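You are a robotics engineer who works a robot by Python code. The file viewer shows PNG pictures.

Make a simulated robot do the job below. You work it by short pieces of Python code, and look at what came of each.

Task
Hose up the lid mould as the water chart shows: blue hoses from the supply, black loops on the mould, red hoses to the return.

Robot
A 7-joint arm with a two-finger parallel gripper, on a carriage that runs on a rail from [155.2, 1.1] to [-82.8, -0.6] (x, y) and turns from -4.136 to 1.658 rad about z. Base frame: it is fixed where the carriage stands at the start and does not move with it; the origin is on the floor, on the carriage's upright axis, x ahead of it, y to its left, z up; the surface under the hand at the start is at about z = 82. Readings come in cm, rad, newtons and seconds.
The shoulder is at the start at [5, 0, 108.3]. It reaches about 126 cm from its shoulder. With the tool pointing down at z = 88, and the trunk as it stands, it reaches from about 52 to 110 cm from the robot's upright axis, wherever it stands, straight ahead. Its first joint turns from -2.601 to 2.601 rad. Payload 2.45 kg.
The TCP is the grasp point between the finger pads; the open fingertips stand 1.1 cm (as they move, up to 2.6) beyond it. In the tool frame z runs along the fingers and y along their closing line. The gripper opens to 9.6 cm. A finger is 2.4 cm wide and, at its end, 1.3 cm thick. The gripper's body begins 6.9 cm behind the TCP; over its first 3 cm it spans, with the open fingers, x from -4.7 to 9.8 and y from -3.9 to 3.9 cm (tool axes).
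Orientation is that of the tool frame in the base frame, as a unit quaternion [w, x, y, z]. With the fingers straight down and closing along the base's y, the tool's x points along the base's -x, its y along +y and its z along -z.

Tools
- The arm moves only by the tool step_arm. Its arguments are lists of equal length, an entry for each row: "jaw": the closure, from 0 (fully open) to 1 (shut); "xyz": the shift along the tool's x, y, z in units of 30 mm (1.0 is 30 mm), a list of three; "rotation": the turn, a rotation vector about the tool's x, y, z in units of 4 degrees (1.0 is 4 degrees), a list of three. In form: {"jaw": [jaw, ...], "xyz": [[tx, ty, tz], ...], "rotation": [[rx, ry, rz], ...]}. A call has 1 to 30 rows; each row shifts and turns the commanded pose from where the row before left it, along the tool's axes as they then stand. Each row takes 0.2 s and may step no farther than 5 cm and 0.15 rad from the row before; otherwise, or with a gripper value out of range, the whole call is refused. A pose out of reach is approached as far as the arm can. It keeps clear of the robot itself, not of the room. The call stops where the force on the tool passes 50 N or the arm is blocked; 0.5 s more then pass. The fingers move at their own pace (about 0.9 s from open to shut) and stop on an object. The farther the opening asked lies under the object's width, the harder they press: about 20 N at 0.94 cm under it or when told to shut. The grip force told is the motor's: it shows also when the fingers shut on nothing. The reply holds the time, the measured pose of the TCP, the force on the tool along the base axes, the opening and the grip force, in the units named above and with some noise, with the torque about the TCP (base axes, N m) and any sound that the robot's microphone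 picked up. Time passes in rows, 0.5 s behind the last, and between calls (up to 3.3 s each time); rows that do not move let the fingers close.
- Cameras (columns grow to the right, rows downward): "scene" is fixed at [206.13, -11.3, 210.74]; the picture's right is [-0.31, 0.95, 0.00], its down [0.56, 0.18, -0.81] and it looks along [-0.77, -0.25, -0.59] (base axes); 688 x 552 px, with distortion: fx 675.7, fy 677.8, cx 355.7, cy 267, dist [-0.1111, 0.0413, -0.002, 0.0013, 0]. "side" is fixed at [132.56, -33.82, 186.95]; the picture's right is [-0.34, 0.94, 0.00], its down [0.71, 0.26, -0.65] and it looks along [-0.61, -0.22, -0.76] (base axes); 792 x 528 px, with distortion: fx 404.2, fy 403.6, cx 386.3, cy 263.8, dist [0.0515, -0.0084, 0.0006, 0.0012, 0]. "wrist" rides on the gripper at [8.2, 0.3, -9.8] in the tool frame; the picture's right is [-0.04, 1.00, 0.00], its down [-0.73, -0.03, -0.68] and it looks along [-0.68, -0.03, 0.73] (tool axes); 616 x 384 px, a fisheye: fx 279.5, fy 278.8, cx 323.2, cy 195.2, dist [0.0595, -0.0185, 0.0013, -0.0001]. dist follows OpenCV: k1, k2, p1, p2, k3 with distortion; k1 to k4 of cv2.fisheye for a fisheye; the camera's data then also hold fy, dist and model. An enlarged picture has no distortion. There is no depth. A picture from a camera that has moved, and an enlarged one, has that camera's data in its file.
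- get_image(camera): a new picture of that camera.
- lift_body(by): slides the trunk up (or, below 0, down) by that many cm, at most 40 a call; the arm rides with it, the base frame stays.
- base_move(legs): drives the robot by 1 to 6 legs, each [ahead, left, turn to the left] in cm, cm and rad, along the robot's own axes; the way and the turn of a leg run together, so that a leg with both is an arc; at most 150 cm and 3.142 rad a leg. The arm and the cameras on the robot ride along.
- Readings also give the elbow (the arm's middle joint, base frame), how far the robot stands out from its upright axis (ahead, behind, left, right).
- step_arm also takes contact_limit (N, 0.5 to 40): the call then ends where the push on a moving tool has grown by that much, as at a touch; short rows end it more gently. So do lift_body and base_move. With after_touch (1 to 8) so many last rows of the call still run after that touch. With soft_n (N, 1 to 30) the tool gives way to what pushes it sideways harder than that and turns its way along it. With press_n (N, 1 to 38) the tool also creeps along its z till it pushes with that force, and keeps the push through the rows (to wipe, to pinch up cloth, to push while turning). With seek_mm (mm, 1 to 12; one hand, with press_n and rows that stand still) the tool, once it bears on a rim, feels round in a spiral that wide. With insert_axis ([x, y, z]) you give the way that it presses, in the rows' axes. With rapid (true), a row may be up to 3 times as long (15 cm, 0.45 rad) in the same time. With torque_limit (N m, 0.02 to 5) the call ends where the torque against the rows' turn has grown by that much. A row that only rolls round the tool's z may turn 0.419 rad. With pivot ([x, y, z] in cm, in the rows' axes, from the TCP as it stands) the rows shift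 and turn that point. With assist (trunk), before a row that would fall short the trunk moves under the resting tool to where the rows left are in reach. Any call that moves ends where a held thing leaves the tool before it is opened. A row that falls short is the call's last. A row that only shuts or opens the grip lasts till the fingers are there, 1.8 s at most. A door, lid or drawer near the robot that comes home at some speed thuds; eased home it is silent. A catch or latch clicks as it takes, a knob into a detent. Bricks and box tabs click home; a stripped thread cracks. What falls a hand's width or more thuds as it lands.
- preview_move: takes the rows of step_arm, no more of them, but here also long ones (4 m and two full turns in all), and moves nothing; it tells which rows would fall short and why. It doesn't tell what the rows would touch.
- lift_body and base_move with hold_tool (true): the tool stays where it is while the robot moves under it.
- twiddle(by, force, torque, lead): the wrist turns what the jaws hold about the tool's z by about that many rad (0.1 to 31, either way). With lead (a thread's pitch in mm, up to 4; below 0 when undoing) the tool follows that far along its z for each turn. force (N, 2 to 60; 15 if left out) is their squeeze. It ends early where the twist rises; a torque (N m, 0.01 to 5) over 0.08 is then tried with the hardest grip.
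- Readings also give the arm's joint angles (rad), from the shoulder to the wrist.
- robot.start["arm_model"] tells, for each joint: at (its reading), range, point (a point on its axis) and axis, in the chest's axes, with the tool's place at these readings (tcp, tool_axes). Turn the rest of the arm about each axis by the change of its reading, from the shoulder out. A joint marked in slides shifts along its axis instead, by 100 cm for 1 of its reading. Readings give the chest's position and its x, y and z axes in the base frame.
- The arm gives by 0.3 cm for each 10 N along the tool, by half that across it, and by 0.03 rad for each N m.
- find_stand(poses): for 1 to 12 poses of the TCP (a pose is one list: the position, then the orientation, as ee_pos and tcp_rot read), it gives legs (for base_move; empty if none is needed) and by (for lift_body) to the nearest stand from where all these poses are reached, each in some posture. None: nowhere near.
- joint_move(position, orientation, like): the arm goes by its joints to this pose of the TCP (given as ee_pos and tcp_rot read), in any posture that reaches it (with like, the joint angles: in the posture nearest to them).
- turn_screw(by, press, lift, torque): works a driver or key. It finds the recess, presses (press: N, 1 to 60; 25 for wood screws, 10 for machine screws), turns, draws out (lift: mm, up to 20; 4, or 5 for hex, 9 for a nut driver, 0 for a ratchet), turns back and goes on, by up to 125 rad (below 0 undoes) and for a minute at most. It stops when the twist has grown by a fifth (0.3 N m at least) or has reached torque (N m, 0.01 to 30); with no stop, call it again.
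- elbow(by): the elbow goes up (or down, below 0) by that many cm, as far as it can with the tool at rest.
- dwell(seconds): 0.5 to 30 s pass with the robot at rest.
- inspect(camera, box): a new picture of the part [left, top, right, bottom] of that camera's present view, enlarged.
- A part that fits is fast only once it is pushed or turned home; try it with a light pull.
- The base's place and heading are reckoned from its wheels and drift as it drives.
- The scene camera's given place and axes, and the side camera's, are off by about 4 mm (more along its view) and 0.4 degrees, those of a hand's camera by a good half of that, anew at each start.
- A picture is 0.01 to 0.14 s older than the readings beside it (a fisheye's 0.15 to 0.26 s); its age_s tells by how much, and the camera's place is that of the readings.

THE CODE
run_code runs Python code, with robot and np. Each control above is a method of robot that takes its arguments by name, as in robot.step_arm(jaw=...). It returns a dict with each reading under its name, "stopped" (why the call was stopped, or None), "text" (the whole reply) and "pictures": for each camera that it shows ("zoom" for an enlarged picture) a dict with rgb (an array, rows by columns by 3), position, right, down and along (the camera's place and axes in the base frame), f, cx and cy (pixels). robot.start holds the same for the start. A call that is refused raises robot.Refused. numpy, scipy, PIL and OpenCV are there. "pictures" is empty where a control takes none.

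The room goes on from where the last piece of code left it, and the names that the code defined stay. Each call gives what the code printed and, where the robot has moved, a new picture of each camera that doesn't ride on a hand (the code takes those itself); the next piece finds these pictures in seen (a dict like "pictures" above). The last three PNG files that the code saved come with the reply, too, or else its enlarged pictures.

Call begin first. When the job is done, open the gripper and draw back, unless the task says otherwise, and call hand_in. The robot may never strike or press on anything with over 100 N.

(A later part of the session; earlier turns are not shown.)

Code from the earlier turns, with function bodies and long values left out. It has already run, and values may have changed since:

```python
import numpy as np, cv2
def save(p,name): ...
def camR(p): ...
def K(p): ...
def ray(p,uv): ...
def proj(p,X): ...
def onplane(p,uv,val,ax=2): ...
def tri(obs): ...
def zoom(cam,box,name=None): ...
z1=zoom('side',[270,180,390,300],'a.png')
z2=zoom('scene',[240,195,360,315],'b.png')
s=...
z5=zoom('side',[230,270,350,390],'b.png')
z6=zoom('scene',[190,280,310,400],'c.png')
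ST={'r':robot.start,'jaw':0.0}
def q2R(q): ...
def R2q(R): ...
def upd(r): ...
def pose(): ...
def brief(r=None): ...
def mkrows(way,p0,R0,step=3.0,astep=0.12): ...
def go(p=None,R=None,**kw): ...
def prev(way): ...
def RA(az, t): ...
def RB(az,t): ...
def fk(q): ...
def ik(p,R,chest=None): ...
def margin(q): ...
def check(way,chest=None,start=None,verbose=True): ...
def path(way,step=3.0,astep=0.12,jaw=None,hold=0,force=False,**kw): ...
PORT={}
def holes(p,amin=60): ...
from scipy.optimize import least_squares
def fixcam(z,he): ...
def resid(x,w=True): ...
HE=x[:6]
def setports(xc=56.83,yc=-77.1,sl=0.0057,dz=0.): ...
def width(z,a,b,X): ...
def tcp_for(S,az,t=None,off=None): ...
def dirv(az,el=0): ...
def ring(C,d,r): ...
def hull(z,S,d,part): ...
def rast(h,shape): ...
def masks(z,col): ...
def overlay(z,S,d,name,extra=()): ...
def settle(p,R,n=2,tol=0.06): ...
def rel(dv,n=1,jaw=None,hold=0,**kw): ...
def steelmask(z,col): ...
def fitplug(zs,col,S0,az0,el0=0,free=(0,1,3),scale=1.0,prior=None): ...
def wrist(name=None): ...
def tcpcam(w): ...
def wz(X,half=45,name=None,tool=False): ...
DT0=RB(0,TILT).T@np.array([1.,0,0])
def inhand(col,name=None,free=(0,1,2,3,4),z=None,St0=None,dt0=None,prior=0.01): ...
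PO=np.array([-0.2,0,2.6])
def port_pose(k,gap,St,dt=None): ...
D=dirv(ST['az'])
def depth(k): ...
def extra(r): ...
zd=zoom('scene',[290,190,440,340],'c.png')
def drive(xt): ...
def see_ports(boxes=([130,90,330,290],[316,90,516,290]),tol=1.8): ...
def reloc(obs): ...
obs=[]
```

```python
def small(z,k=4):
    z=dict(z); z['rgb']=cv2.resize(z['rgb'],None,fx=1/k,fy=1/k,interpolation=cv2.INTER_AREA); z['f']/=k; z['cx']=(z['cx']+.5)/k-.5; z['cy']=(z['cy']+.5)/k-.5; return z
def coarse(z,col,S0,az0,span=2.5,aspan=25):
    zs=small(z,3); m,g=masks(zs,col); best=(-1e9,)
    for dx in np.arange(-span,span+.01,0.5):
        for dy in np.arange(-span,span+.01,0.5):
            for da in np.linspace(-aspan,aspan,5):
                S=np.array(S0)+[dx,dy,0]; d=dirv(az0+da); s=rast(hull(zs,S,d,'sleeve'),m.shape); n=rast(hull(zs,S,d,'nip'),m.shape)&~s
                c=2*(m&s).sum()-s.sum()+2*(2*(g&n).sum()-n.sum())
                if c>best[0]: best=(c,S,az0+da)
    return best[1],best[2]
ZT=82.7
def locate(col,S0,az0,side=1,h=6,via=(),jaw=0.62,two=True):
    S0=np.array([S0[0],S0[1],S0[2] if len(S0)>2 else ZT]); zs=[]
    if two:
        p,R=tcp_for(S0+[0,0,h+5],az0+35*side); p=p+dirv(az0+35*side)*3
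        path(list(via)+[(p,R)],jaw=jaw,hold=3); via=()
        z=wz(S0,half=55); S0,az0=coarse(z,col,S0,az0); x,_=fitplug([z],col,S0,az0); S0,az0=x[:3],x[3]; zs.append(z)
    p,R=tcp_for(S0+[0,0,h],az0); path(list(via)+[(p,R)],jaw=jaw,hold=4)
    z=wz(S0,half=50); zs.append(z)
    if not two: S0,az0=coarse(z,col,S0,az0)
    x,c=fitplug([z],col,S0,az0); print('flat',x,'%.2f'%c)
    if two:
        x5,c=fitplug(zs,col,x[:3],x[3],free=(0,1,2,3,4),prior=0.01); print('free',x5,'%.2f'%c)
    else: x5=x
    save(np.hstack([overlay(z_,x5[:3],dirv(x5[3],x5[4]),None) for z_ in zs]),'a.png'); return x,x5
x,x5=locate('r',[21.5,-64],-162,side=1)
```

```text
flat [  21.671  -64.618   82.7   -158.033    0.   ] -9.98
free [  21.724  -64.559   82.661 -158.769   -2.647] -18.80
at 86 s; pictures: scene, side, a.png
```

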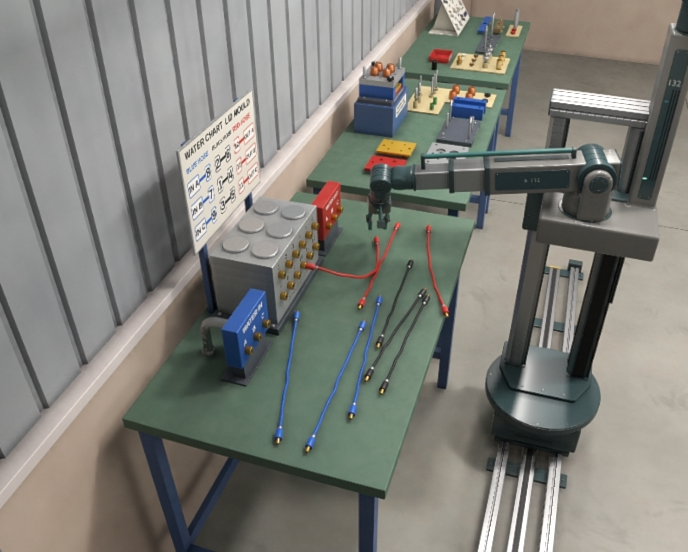

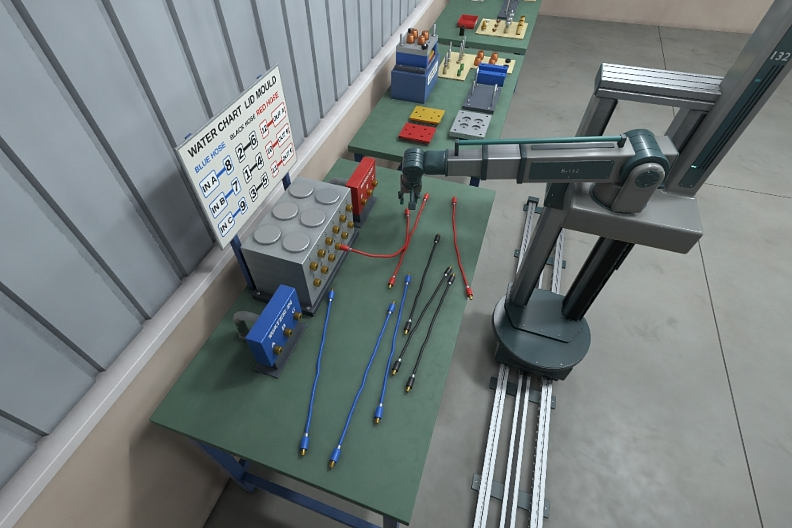

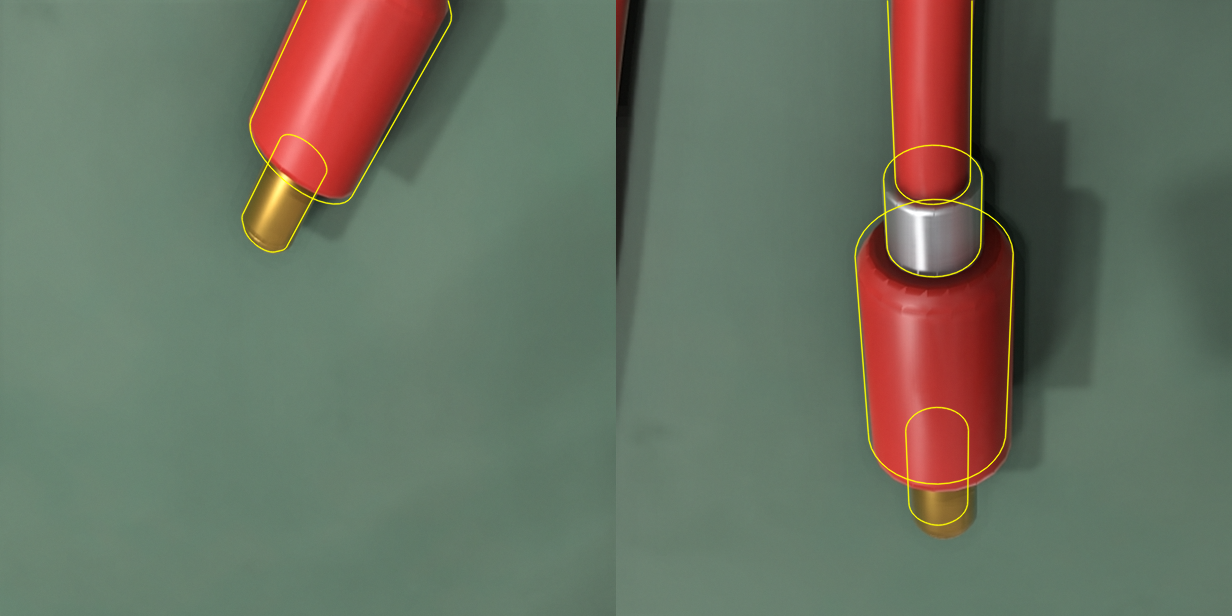

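```python
def grasp(col,x,jaw=0.68,lift=6,touch=True,fwd=0.0):
    S=np.array(x[:3])+dirv(x[3])*fwd; p,R=tcp_for(S,x[3])
    go(p+[0,0,3],R,jaw=jaw,hold=1); p0,_=pose(); go(p+[0,0,1.0],R,step=1,hold=2)
    r=rel([0,0,-1.6],n=10,contact_limit=3); zt=pose()[0][2]; print('touch z',zt,'plan',p[2].round(2),r['contact_force'])
    if zt>85.35: raise RuntimeError('touched high')
    rel([0,0,0.17],hold=1); r=rel([0,0,0],jaw=1.0,hold=3); print('grip',r['gripper_width'],r['grasp_force'],r['mean force'],extra(r))
    if not 1.6<r['gripper_width']<1.9: raise RuntimeError('odd grip')
    r=rel([0,0,lift],n=max(2,int(lift/1.5)),hold=3); print('lifted',r['gripper_width'],r['mean force'],extra(r))
    return inhand(col,'b.png')[:2]
St,dt=grasp('r',x)
```

```text
STOPPED stopped in row 9: the force on the tool changed by as much as was asked; the commanded pose now lies on the row's line, as far along as the tool got
touch z 84.87 plan 85.07 [-0.9, -1.1, 1.5]
grip 1.79 19.7 [-0.06, 0.02, 0.28] []
lifted 1.79 [-0.33, 0.28, -0.3] []
in hand: S [-0.201  0.036  2.557] tilt 19.8 yaw 0.4 cost -5.54
at 95 s; pictures: scene, side, b.png
```

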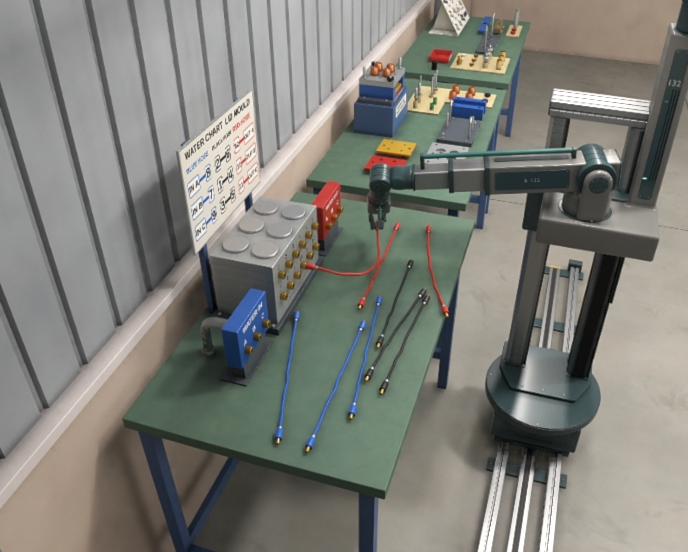

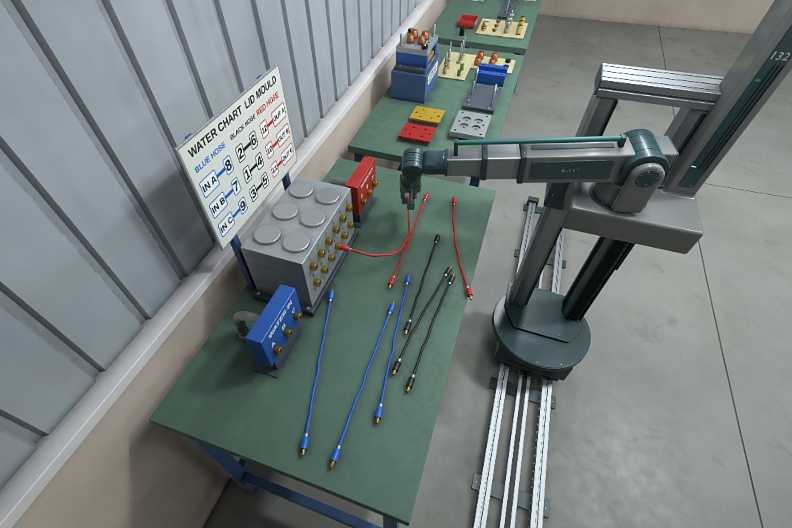

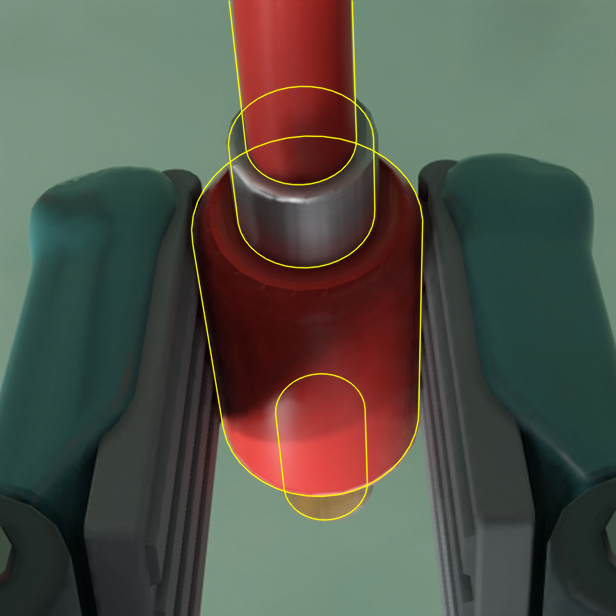

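```python
def align(k,via=(),name='a.png'):
    global D
    D=dirv(ST['az']); p,R=port_pose(k,2.2,St,dt if abs(dt@DT0)<np.cos(np.radians(1.5)) else None)
    path(list(via)+[(p-D*2+[0,0,0.8],R),(p,R)],step=1.5,astep=0.09,hold=4); brief()
    z=wz(PORT[k]-D*3.3,half=62); pc,Rc=z['tcp']; tip=pc+Rc@(St+2.8*dt)
    H=[onplane(z,(hx,hy),PORT[k][1],1) for hx,hy,dia in holes(z,1500)]; H=[h for h in H if np.linalg.norm(h-PORT[k])<1.0]
    overlay(z,pc+Rc@St,Rc@dt,name,extra=[PORT[k]])
    if not H: print('no hole seen; using model'); H=[PORT[k]]
    e=H[0]-tip; gap=e@D; e=e-gap*D; print(k,'hole',H[0],'model',PORT[k],'gap %.2f'%gap,'lateral',e); ST['al']=(k,gap,e); return gap,e
def zside(X,half=25,name='b.png',cam='side'):
    u=proj(robot.start['pictures'][cam],X); return zoom(cam,[u[0]-half,u[1]-half,u[0]+half,u[1]+half],name)
align('OB',via=[tcp_for([24,-66,92.5],-130)]); zside(PORT['OB']+[0,5,0],35);
```

```text
t 98.6 pos [25.64, -71.13, 94.09] F [0.4, 0.6, -0.3] T [-0.02, 0.04, -0.08] w 1.79 g 20.0 q [1.44, 1.515, 0.093, 0.093, -0.051, -1.175, 0.136] stop None {}
OB hole [ 25.733 -77.303  91.961] model [ 25.851 -77.303  91.841] gap 2.27 lateral [0.073 0.001 0.158]
at 99 s; pictures: scene, side, a.png, b.png
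```

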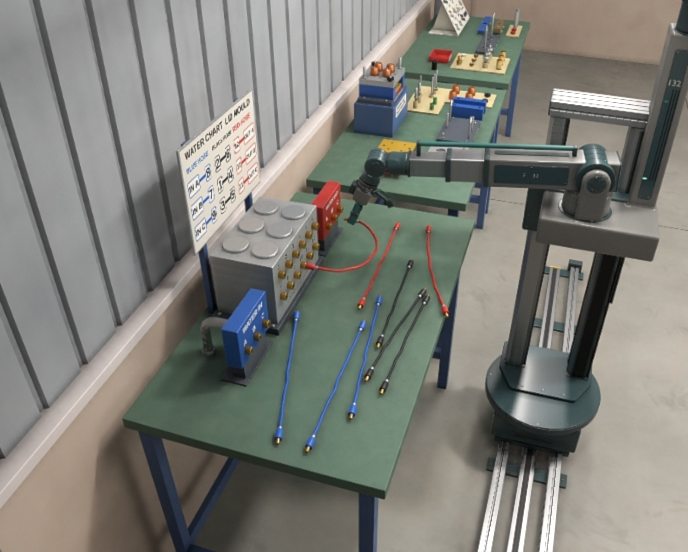

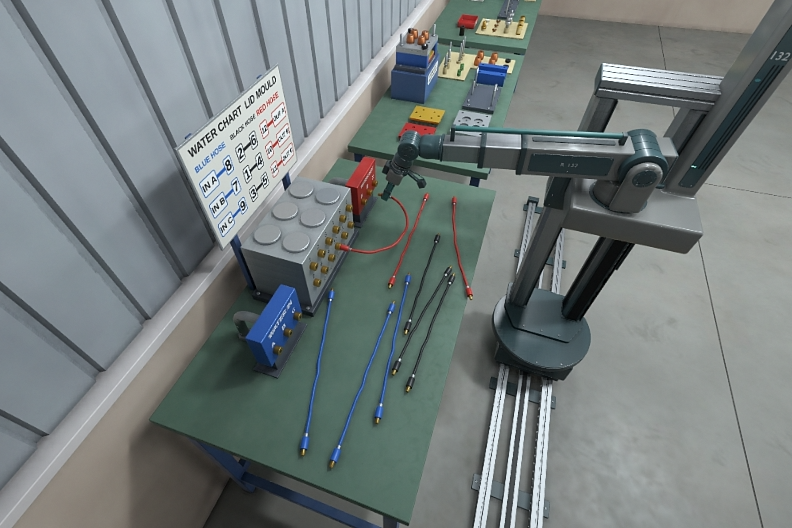

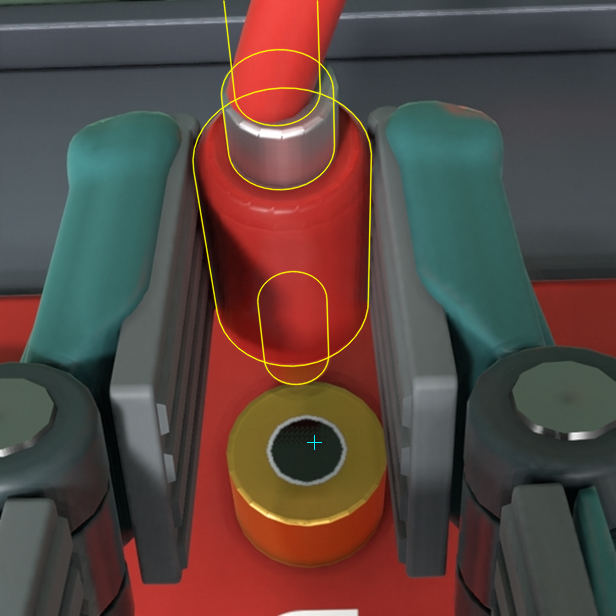

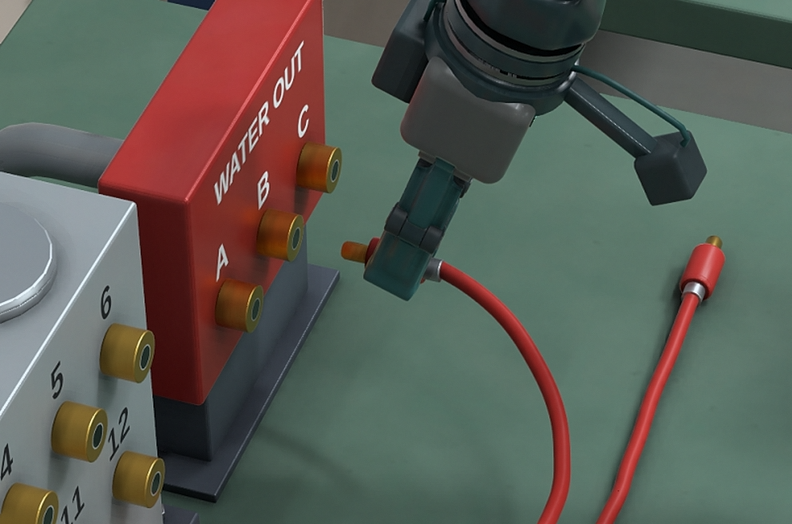

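```python
def insert(k,fmax=24):
    k_,gap,e=ST['al']; assert k_==k
    rel(e+[-0.04,0,0]+D*(gap-0.6),n=2,hold=2); 
    r=rel(D*1.5,n=12,contact_limit=5); dep=depth(k)[0]; print('first stop',depth(k),r['contact_force'])
    if dep<0.2: print('NOT ENTERED'); return False
    snap=False
    for i in range(16):
        F=np.array(r.get('mean force',[0,0,0])); lat=F-(F@D)*D; corr=np.clip(lat*0.015,-0.05,0.05)*(np.abs(lat)>1.5)
        r=rel(D*0.17+corr,hold=2); ex=extra(r); f=-np.array(r['mean force'])@D; print(depth(k)[0],r['mean force'],ex if ex else '',end=' | ')
        if any(w in ' '.join(ex) for w in('snap','click')): snap=True
        if (snap and f>15.5) or f>fmax: break
    print(); dmax=depth(k)[0]
    if not snap: print('NO SNAP'); return False
    rel(-D*f*0.04,n=3,hold=1)
    for i in range(10):
        r=rel(-D*0.12,hold=2); f=-np.array(r['mean force'])@D
        if f<-4: break
    ok=f<-4 and depth(k)[0]>dmax-0.3; print('pull %.1f N'%-f,'depth',depth(k)[0],'was',dmax,extra(r),'HOLDS' if ok else 'DOUBT')
    rel(D*(-f)*0.045,hold=1); return ok
def release(up=8):
    r=rel([0,0,0],jaw=0.70,hold=1); rel([0,2.5,4],n=3); r=rel([0,3,up-4],n=3,hold=1); brief()
ok=insert('OB')
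z=wz(PO,half=62,tool=True,name='a.png')
if ok: release()
zside(PORT['OB']+[8,8,0],50);
```

```text
STOPPED stopped in row 12: the force on the tool changed by as much as was asked; the commanded pose now lies on the row's line, as far along as the tool got
first stop (0.53, array([-0.01, -0.  ,  0.1 ])) [0.7, 1.3, -1.1]
0.52 [0.95, 2.8, -2.02]  | 0.79 [0.92, 5.03, -0.63]  | 0.75 [0.31, 5.19, -1.27]  | 1.0 [1.18, 7.8, -0.66]  | 1.03 [2.02, 9.21, -0.39]  | 0.96 [0.45, 11.61, -0.86]  | 0.99 [0.42, 13.08, -0.81]  | 1.11 [-0.4, 15.62, -1.16]  | 1.45 [1.7, 12.7, -1.66] ['heard: snap'] | 1.64 [0.18, 13.69, -1.53]  | 1.55 [-0.16, 15.77, -1.86]  | 
pull 5.3 N depth 1.58 was 1.55 [] HOLDS
t 116.9 pos [25.69, -69.55, 102.1] F [-0.5, 0.2, 0.0] T [0.01, -0.03, 0.01] w 2.87 g 0.0 q [1.436, 1.641, 0.086, 0.086, -0.045, -1.3, 0.133] stop None {}
at 117 s; pictures: scene, side, a.png, b.png
```

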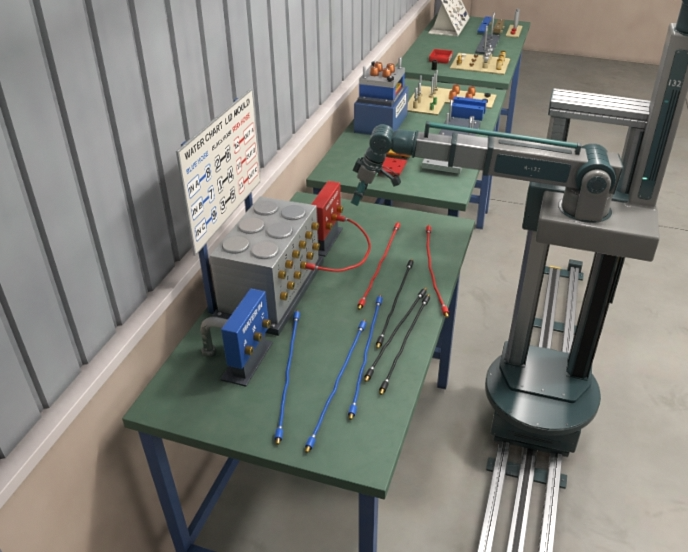

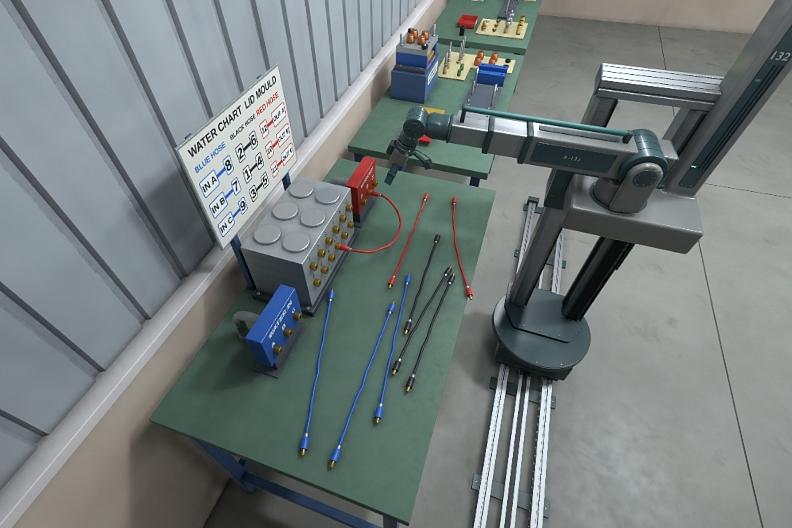

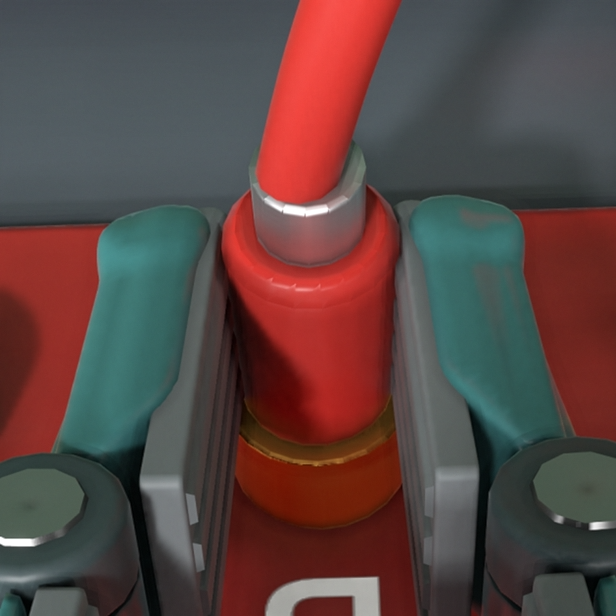

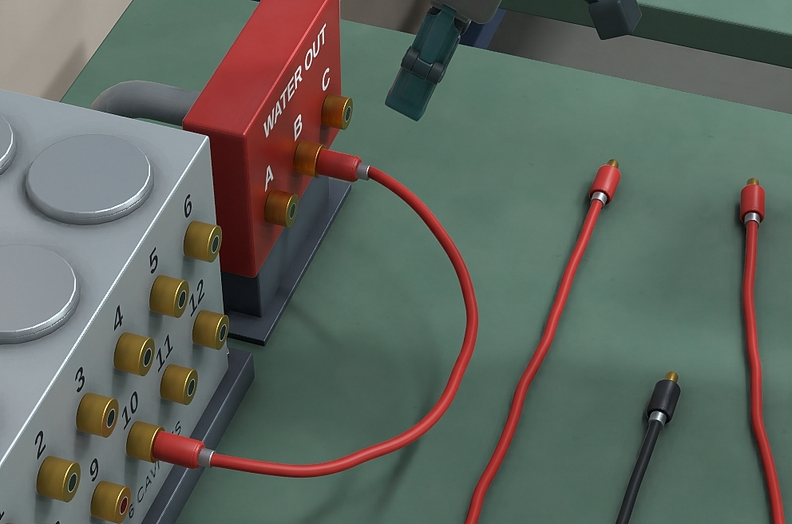

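```python
FO={'side':[(z1,s[k],k) for k in s]+[(z5,a,k) for k,a in[('IA',(356,353)),('IB',(398,277)),('IC',(440,206))]],
    'scene':[(z2,uv,k) for k,uv in {1:(275,366),2:(307,317),3:(338,271),4:(369,228),5:(398,185),6:(426,144),7:(284,462),8:(315,414),9:(345,367),10:(374,322),11:(402,278),12:(429,237),'OA':(490,143),'OB':(514,105),'OC':(539,67)}.items()]+[(z6,a,k) for k,a in[('IA',(355,322)),('IB',(395,259)),('IC',(433,200))]]}
FE={}
for cam in FO:
    def f(v): return np.r_[np.concatenate([(proj(fixcam(z,v),PORT[k])-uv)/z['f']*130/0.06 for z,uv,k in FO[cam]]),v/[.4,.4,.7,.007,.007,.007]]
    so=least_squares(f,np.zeros(6)); FE[cam]=so.x; print(cam,so.x,np.sqrt(np.mean(so.fun**2)))
def fz(cam,box,name=None): return fixcam(zoom(cam,box,name),FE[cam])
def ortho(p,zp,x0=0,x1=120,y0=-90,y1=-28,s=8):
    xs=np.arange(x1,x0,-1/s); ys=np.arange(y0,y1,1/s); X,Y=np.meshgrid(xs,ys); P=np.c_[X.ravel(),Y.ravel(),np.full(X.size,zp)]
    c=(P-p['position'])@camR(p).T; u=c[:,0]/c[:,2]*p['f']+p['cx']; v=c[:,1]/c[:,2]*p['f']+p['cy']
    im=cv2.remap(p['rgb'],u.reshape(X.shape).astype(np.float32),v.reshape(X.shape).astype(np.float32),cv2.INTER_LINEAR); im=np.ascontiguousarray(im)
    for x in range(int(np.ceil(x0/10)*10),int(x1)+1,10):
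        u=int((x1-x)*s); cv2.putText(im,str(x),(u+2,12),0,0.4,(255,255,0),1)
        for y in range(int(np.ceil(y0/10)*10),int(y1)+1,10): cv2.drawMarker(im,(u,int((y-y0)*s)),(255,255,0),cv2.MARKER_CROSS,7,1)
    for y in range(int(np.ceil(y0/10)*10),int(y1)+1,10): cv2.putText(im,str(y),(2,int((y-y0)*s)-2),0,0.4,(255,255,0),1)
    return im
def tops(zp=82.7,name='c.png',**kw):
    A=fz('side',[250,180,500,480]); B=fz('scene',[230,205,470,470]); save(np.vstack([ortho(A,zp,**kw),ortho(B,zp,**kw)]),name); return A,B
A,B=tops(); save(np.vstack([ortho(A,89),ortho(B,89)]),'b.png')
```

```text
side [ 0.165  0.175  0.198  0.001 -0.001 -0.003] 0.5467467981660927
scene [-0.006 -0.074  0.54  -0.     0.005 -0.001] 0.376340177793247
at 117 s; pictures: c.png, b.png
```

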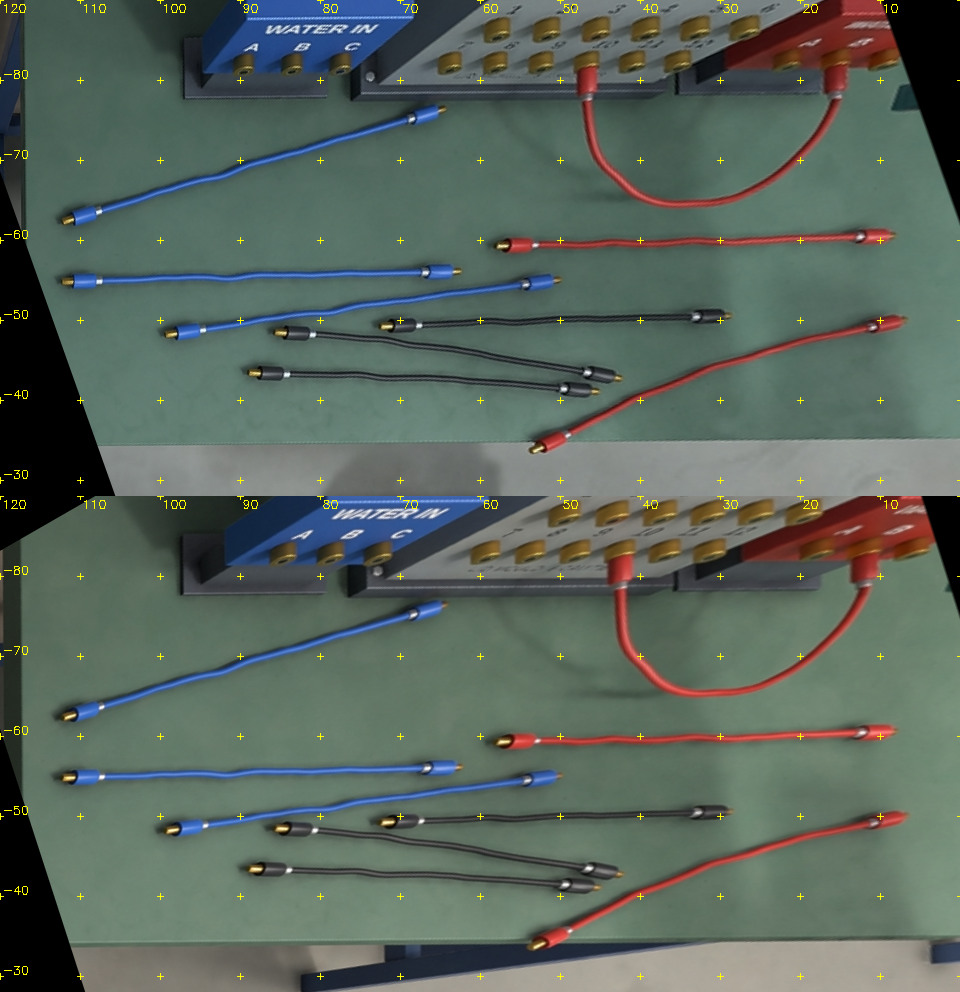

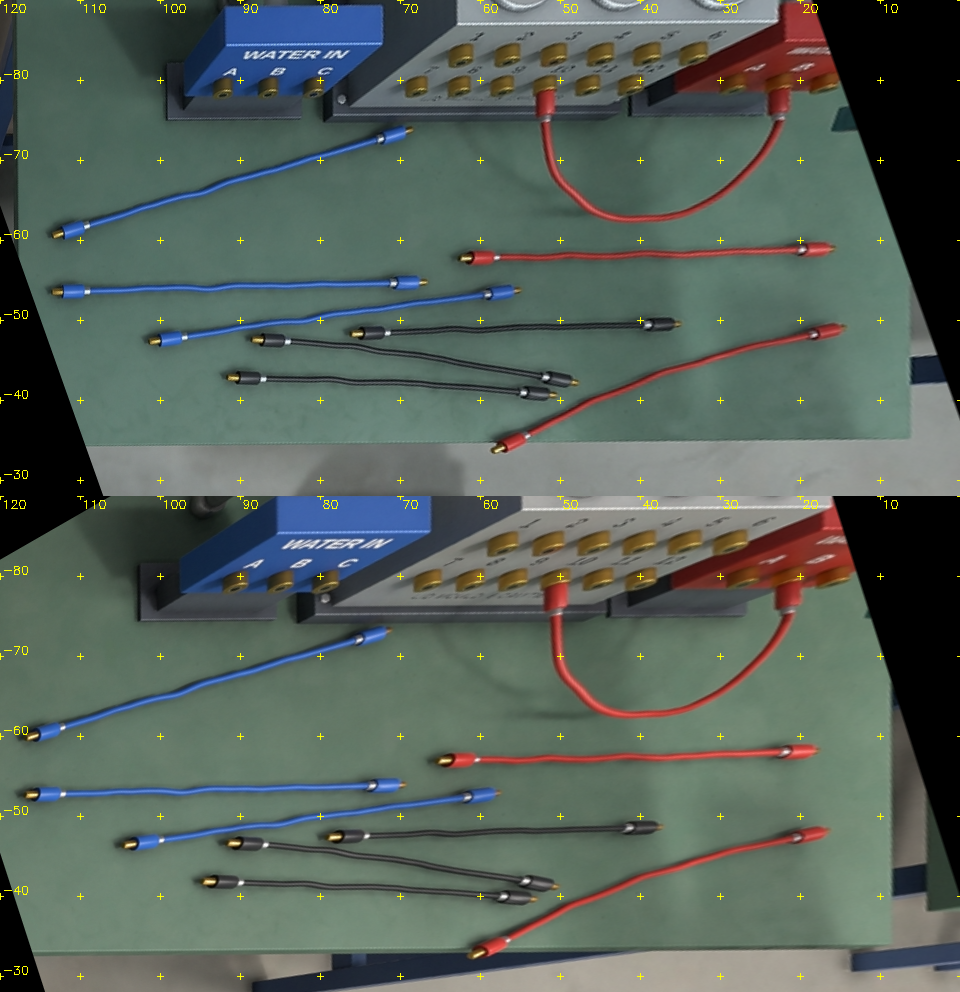

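```python
x,x5=locate('r',[55.5,-59.4],0,h=6,two=False,via=[([45,-60,103],RB(-45,20))])
St,dt=grasp('r',x,lift=3,fwd=-0.12)
```

```text
flat [ 55.144 -59.196  82.7     1.347   0.   ] -9.04
STOPPED stopped in row 10: the force on the tool changed by as much as was asked; the commanded pose now lies on the row's line, as far along as the tool got
touch z 84.79 plan 85.07 [0.1, 0.2, 0.7]
grip 1.79 20.0 [0.22, 0.21, 0.0] []
lifted 1.79 [-0.17, 0.24, 0.1] []
in hand: S [-0.464  0.062  2.593] tilt 20.3 yaw -0.1 cost -5.11
at 129 s; pictures: scene, side, a.png, b.png
```

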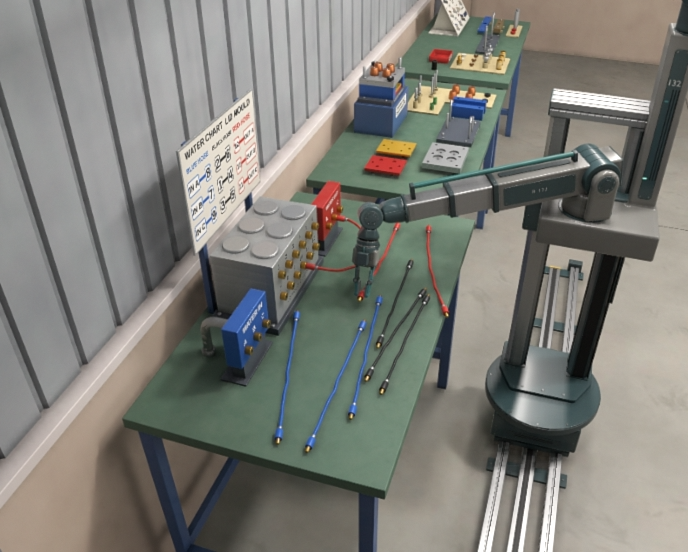

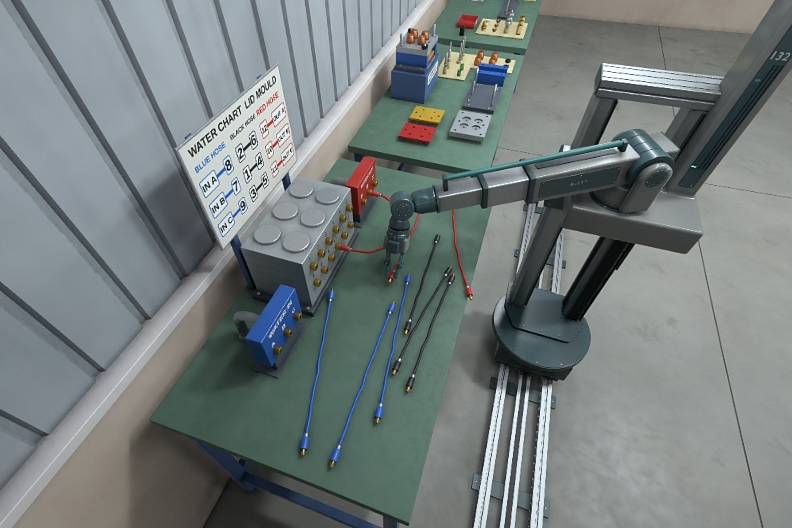

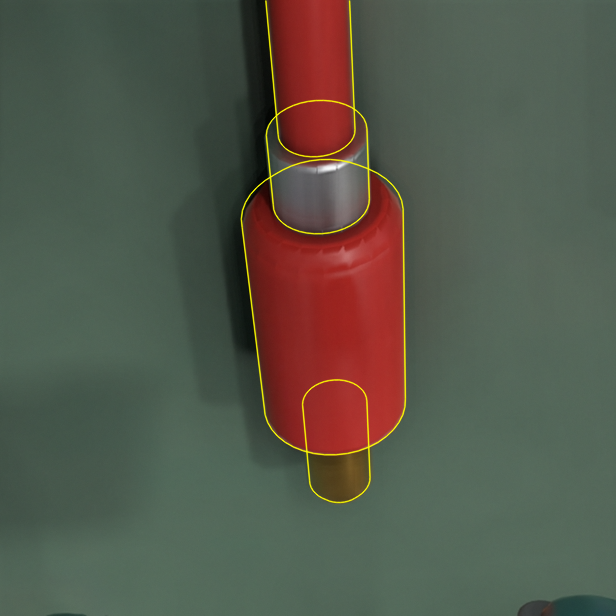

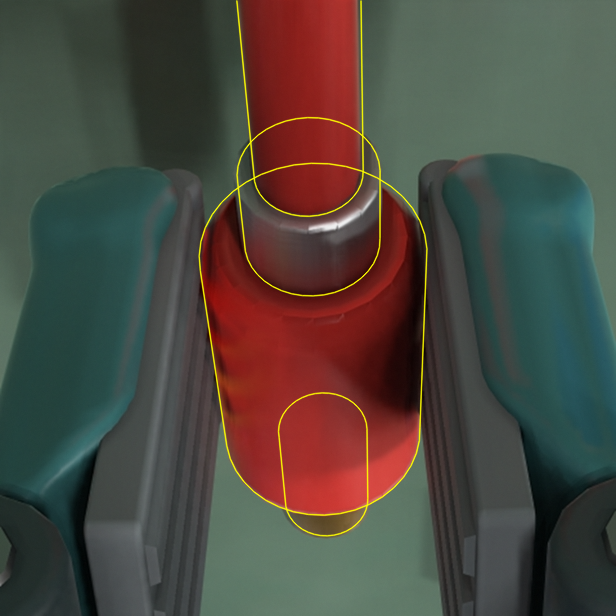

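```python
align(11,via=[tcp_for([55,-59,96],0),tcp_for([53,-64,97],-45),tcp_for([49,-70,96.5],-89)]); zside(PORT[11]+[-5,12,-3],55);
```

```text
t 136.2 pos [48.78, -70.84, 94.26] F [-1.0, 0.5, -0.7] T [0.0, -0.01, 0.03] w 1.79 g 20.0 q [1.11, 1.52, 0.126, 0.126, -0.162, -1.211, 0.49] stop None {}
no hole seen; using model
11 hole [ 49.051 -77.126  91.841] model [ 49.051 -77.126  91.841] gap 2.15 lateral [0.165 0.001 0.032]
at 136 s; pictures: scene, side, a.png, b.png
```

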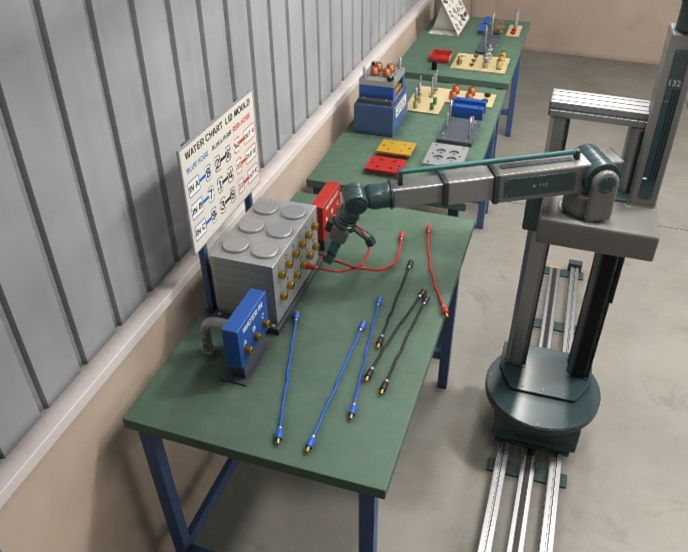

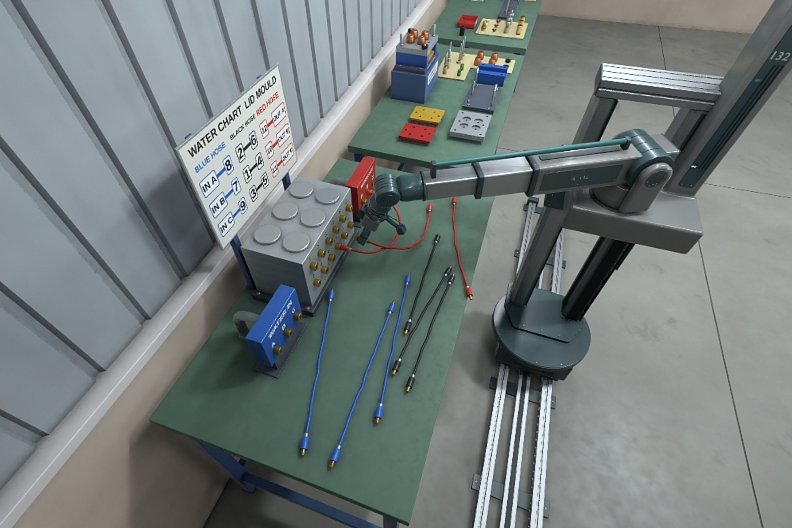

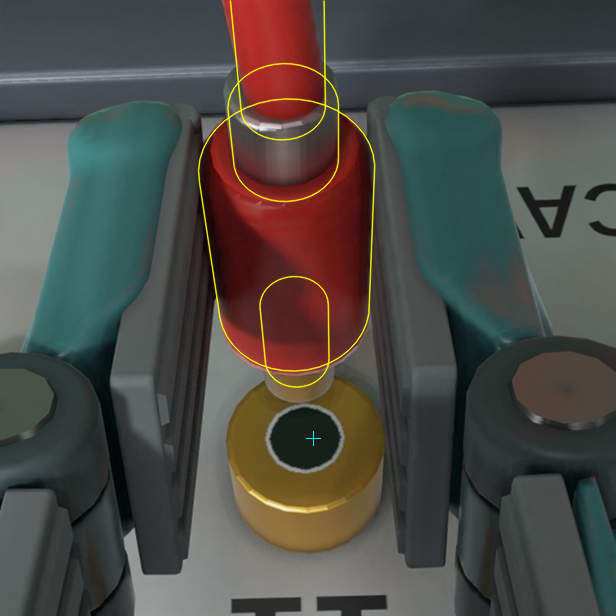

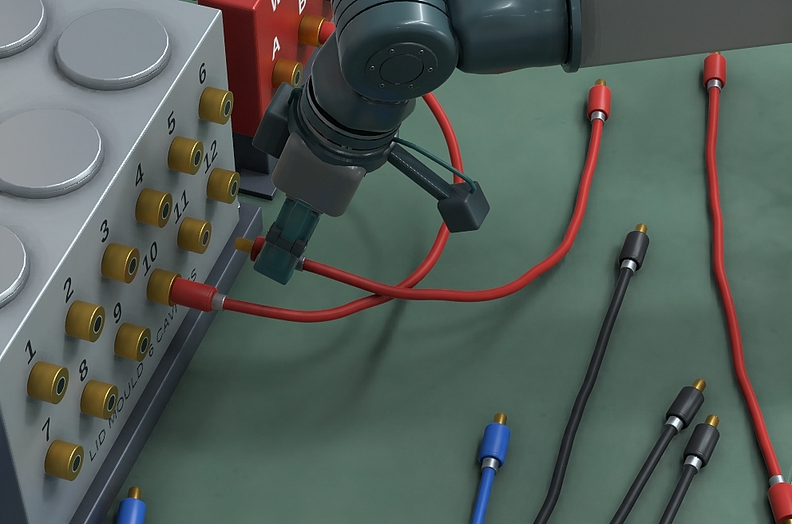

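```python
rel([0,2.5,0],n=2,hold=4)
St,dt,zh=inhand('r','a.png',St0=St,prior=0.002)
pc,Rc=zh['tcp']; S=pc+Rc@St; d=Rc@dt
u=proj(robot.start['pictures']['side'],S); zs=fz('side',[u[0]-20,u[1]-15,u[0]+20,u[1]+15]); overlay(zs,S,d,'b.png'); print(S,d)
```

```text
in hand: S [-0.505  0.042  2.672] tilt 15.4 yaw 0.2 cost -5.37
[ 48.941 -69.655  91.697] [ 0.008 -0.997  0.08 ]
at 138 s; pictures: scene, side, a.png, b.png
```

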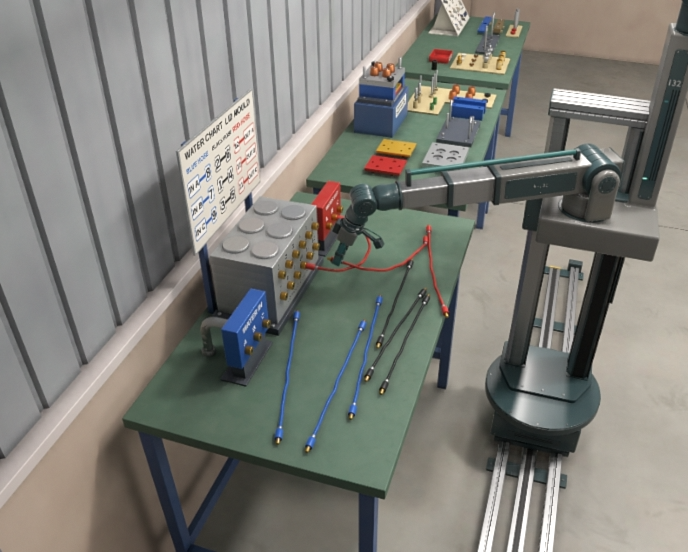

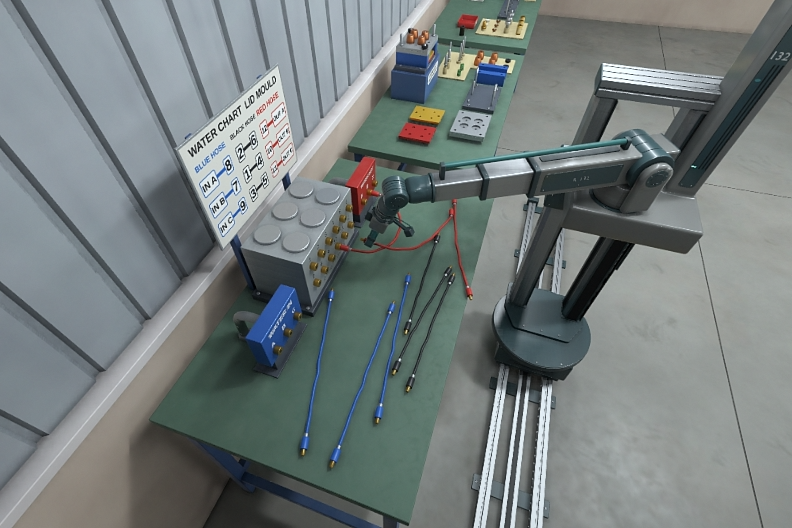

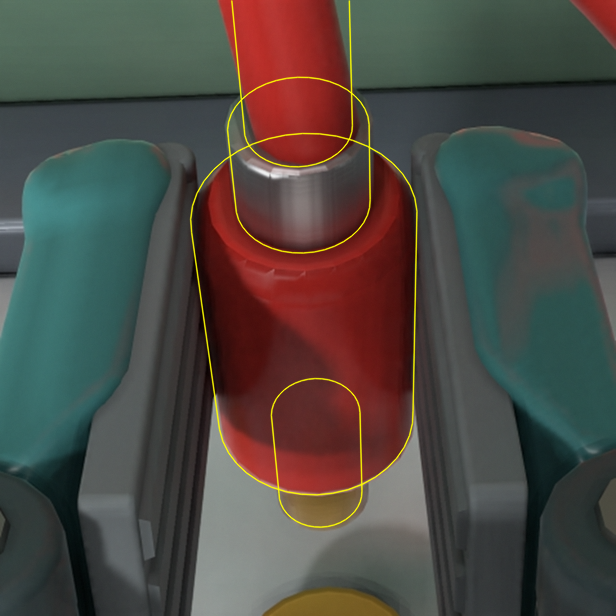

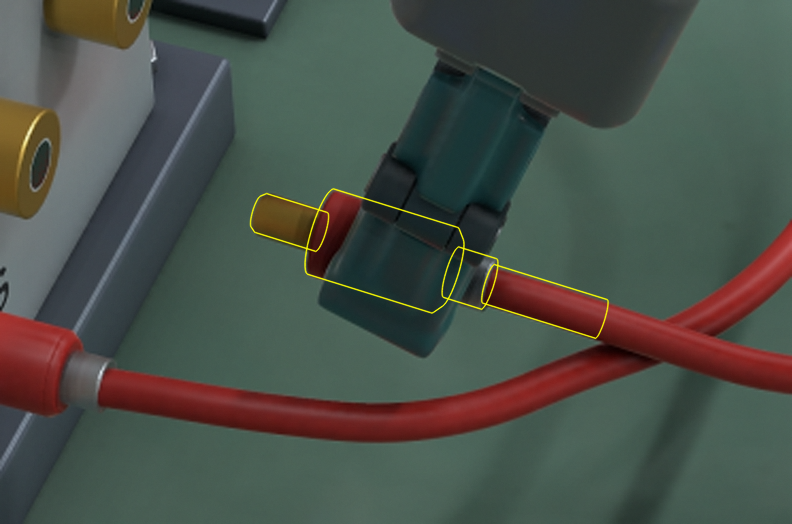

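```python
def align(k,via=(),name='a.png',direct=False):
    global D
    D=dirv(ST['az']); p,R=port_pose(k,2.5,St,dt if abs(dt@DT0)<np.cos(np.radians(1.5)) else None)
    path(list(via)+([] if direct else [(p-D*1.5+[0,0,0.8],R)])+[(p,R)],step=1.5,astep=0.09,hold=4); brief()
    z=wz(PORT[k]-D*3.3,half=62); pc,Rc=z['tcp']; tip=pc+Rc@(St+2.8*dt)
    H=[onplane(z,(hx,hy),PORT[k][1],1) for hx,hy,dia in holes(z,1500)]; H=[h for h in H if np.linalg.norm(h-PORT[k])<1.0]
    overlay(z,pc+Rc@St,Rc@dt,name,extra=[PORT[k]])
    if not H: print('no hole seen; using model'); H=[PORT[k]]
    e=H[0]-tip; gap=e@D; e=e-gap*D; print(k,'hole',H[0],'model',PORT[k],'gap %.2f'%gap,'lateral',e); ST['al']=(k,gap,e); return gap,e
align(11,direct=True)
ok=insert(11)
z=wz(PO,half=62,tool=True,name='b.png')
if ok: release(12)
A,B=tops()
```

```text
t 138.8 pos [48.88, -70.64, 94.35] F [0.3, 0.4, -1.1] T [0.0, 0.0, 0.09] w 1.79 g 19.9 q [1.117, 1.531, 0.131, 0.131, -0.126, -1.285, 0.476] stop None {}
11 hole [ 49.022 -77.126  92.04 ] model [ 49.051 -77.126  91.841] gap 2.35 lateral [ 0.067  0.001 -0.019]
STOPPED stopped in row 12: the force on the tool changed by as much as was asked; the commanded pose now lies on the row's line, as far along as the tool got
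first stop (0.45, array([-0.09, -0.  ,  0.09])) [-0.9, 1.3, 0.0]
0.46 [0.14, 2.5, -0.1]  | 0.5 [-0.57, 5.89, -0.77]  | 0.75 [-0.32, 4.47, -0.94]  | 0.82 [-0.51, 6.79, -0.64]  | 0.85 [-0.72, 8.77, -0.52]  | 0.9 [-0.51, 10.76, -0.41]  | 1.11 [-0.87, 12.02, -1.2]  | 1.2 [-0.73, 12.29, -1.05]  | 1.42 [-1.28, 12.75, 0.08]  | 1.51 [-1.17, 14.14, 1.12]  | 1.55 [-1.18, 15.05, 0.77]  | 1.55 [-0.78, 17.88, 0.12]  | 1.96 [-0.8, 15.16, 0.89] ['heard: snap'] | 1.97 [-1.88, 17.23, 0.56]  | 
pull 5.8 N depth 1.99 was 1.97 [] HOLDS
t 161.2 pos [48.91, -69.54, 106.25] F [0.5, -0.5, -0.1] T [0.02, 0.01, 0.02] w 2.87 g 0.0 q [1.11, 1.696, 0.129, 0.129, -0.122, -1.454, 0.463] stop None {}
at 161 s; pictures: scene, side, a.png, b.png, c.png
```

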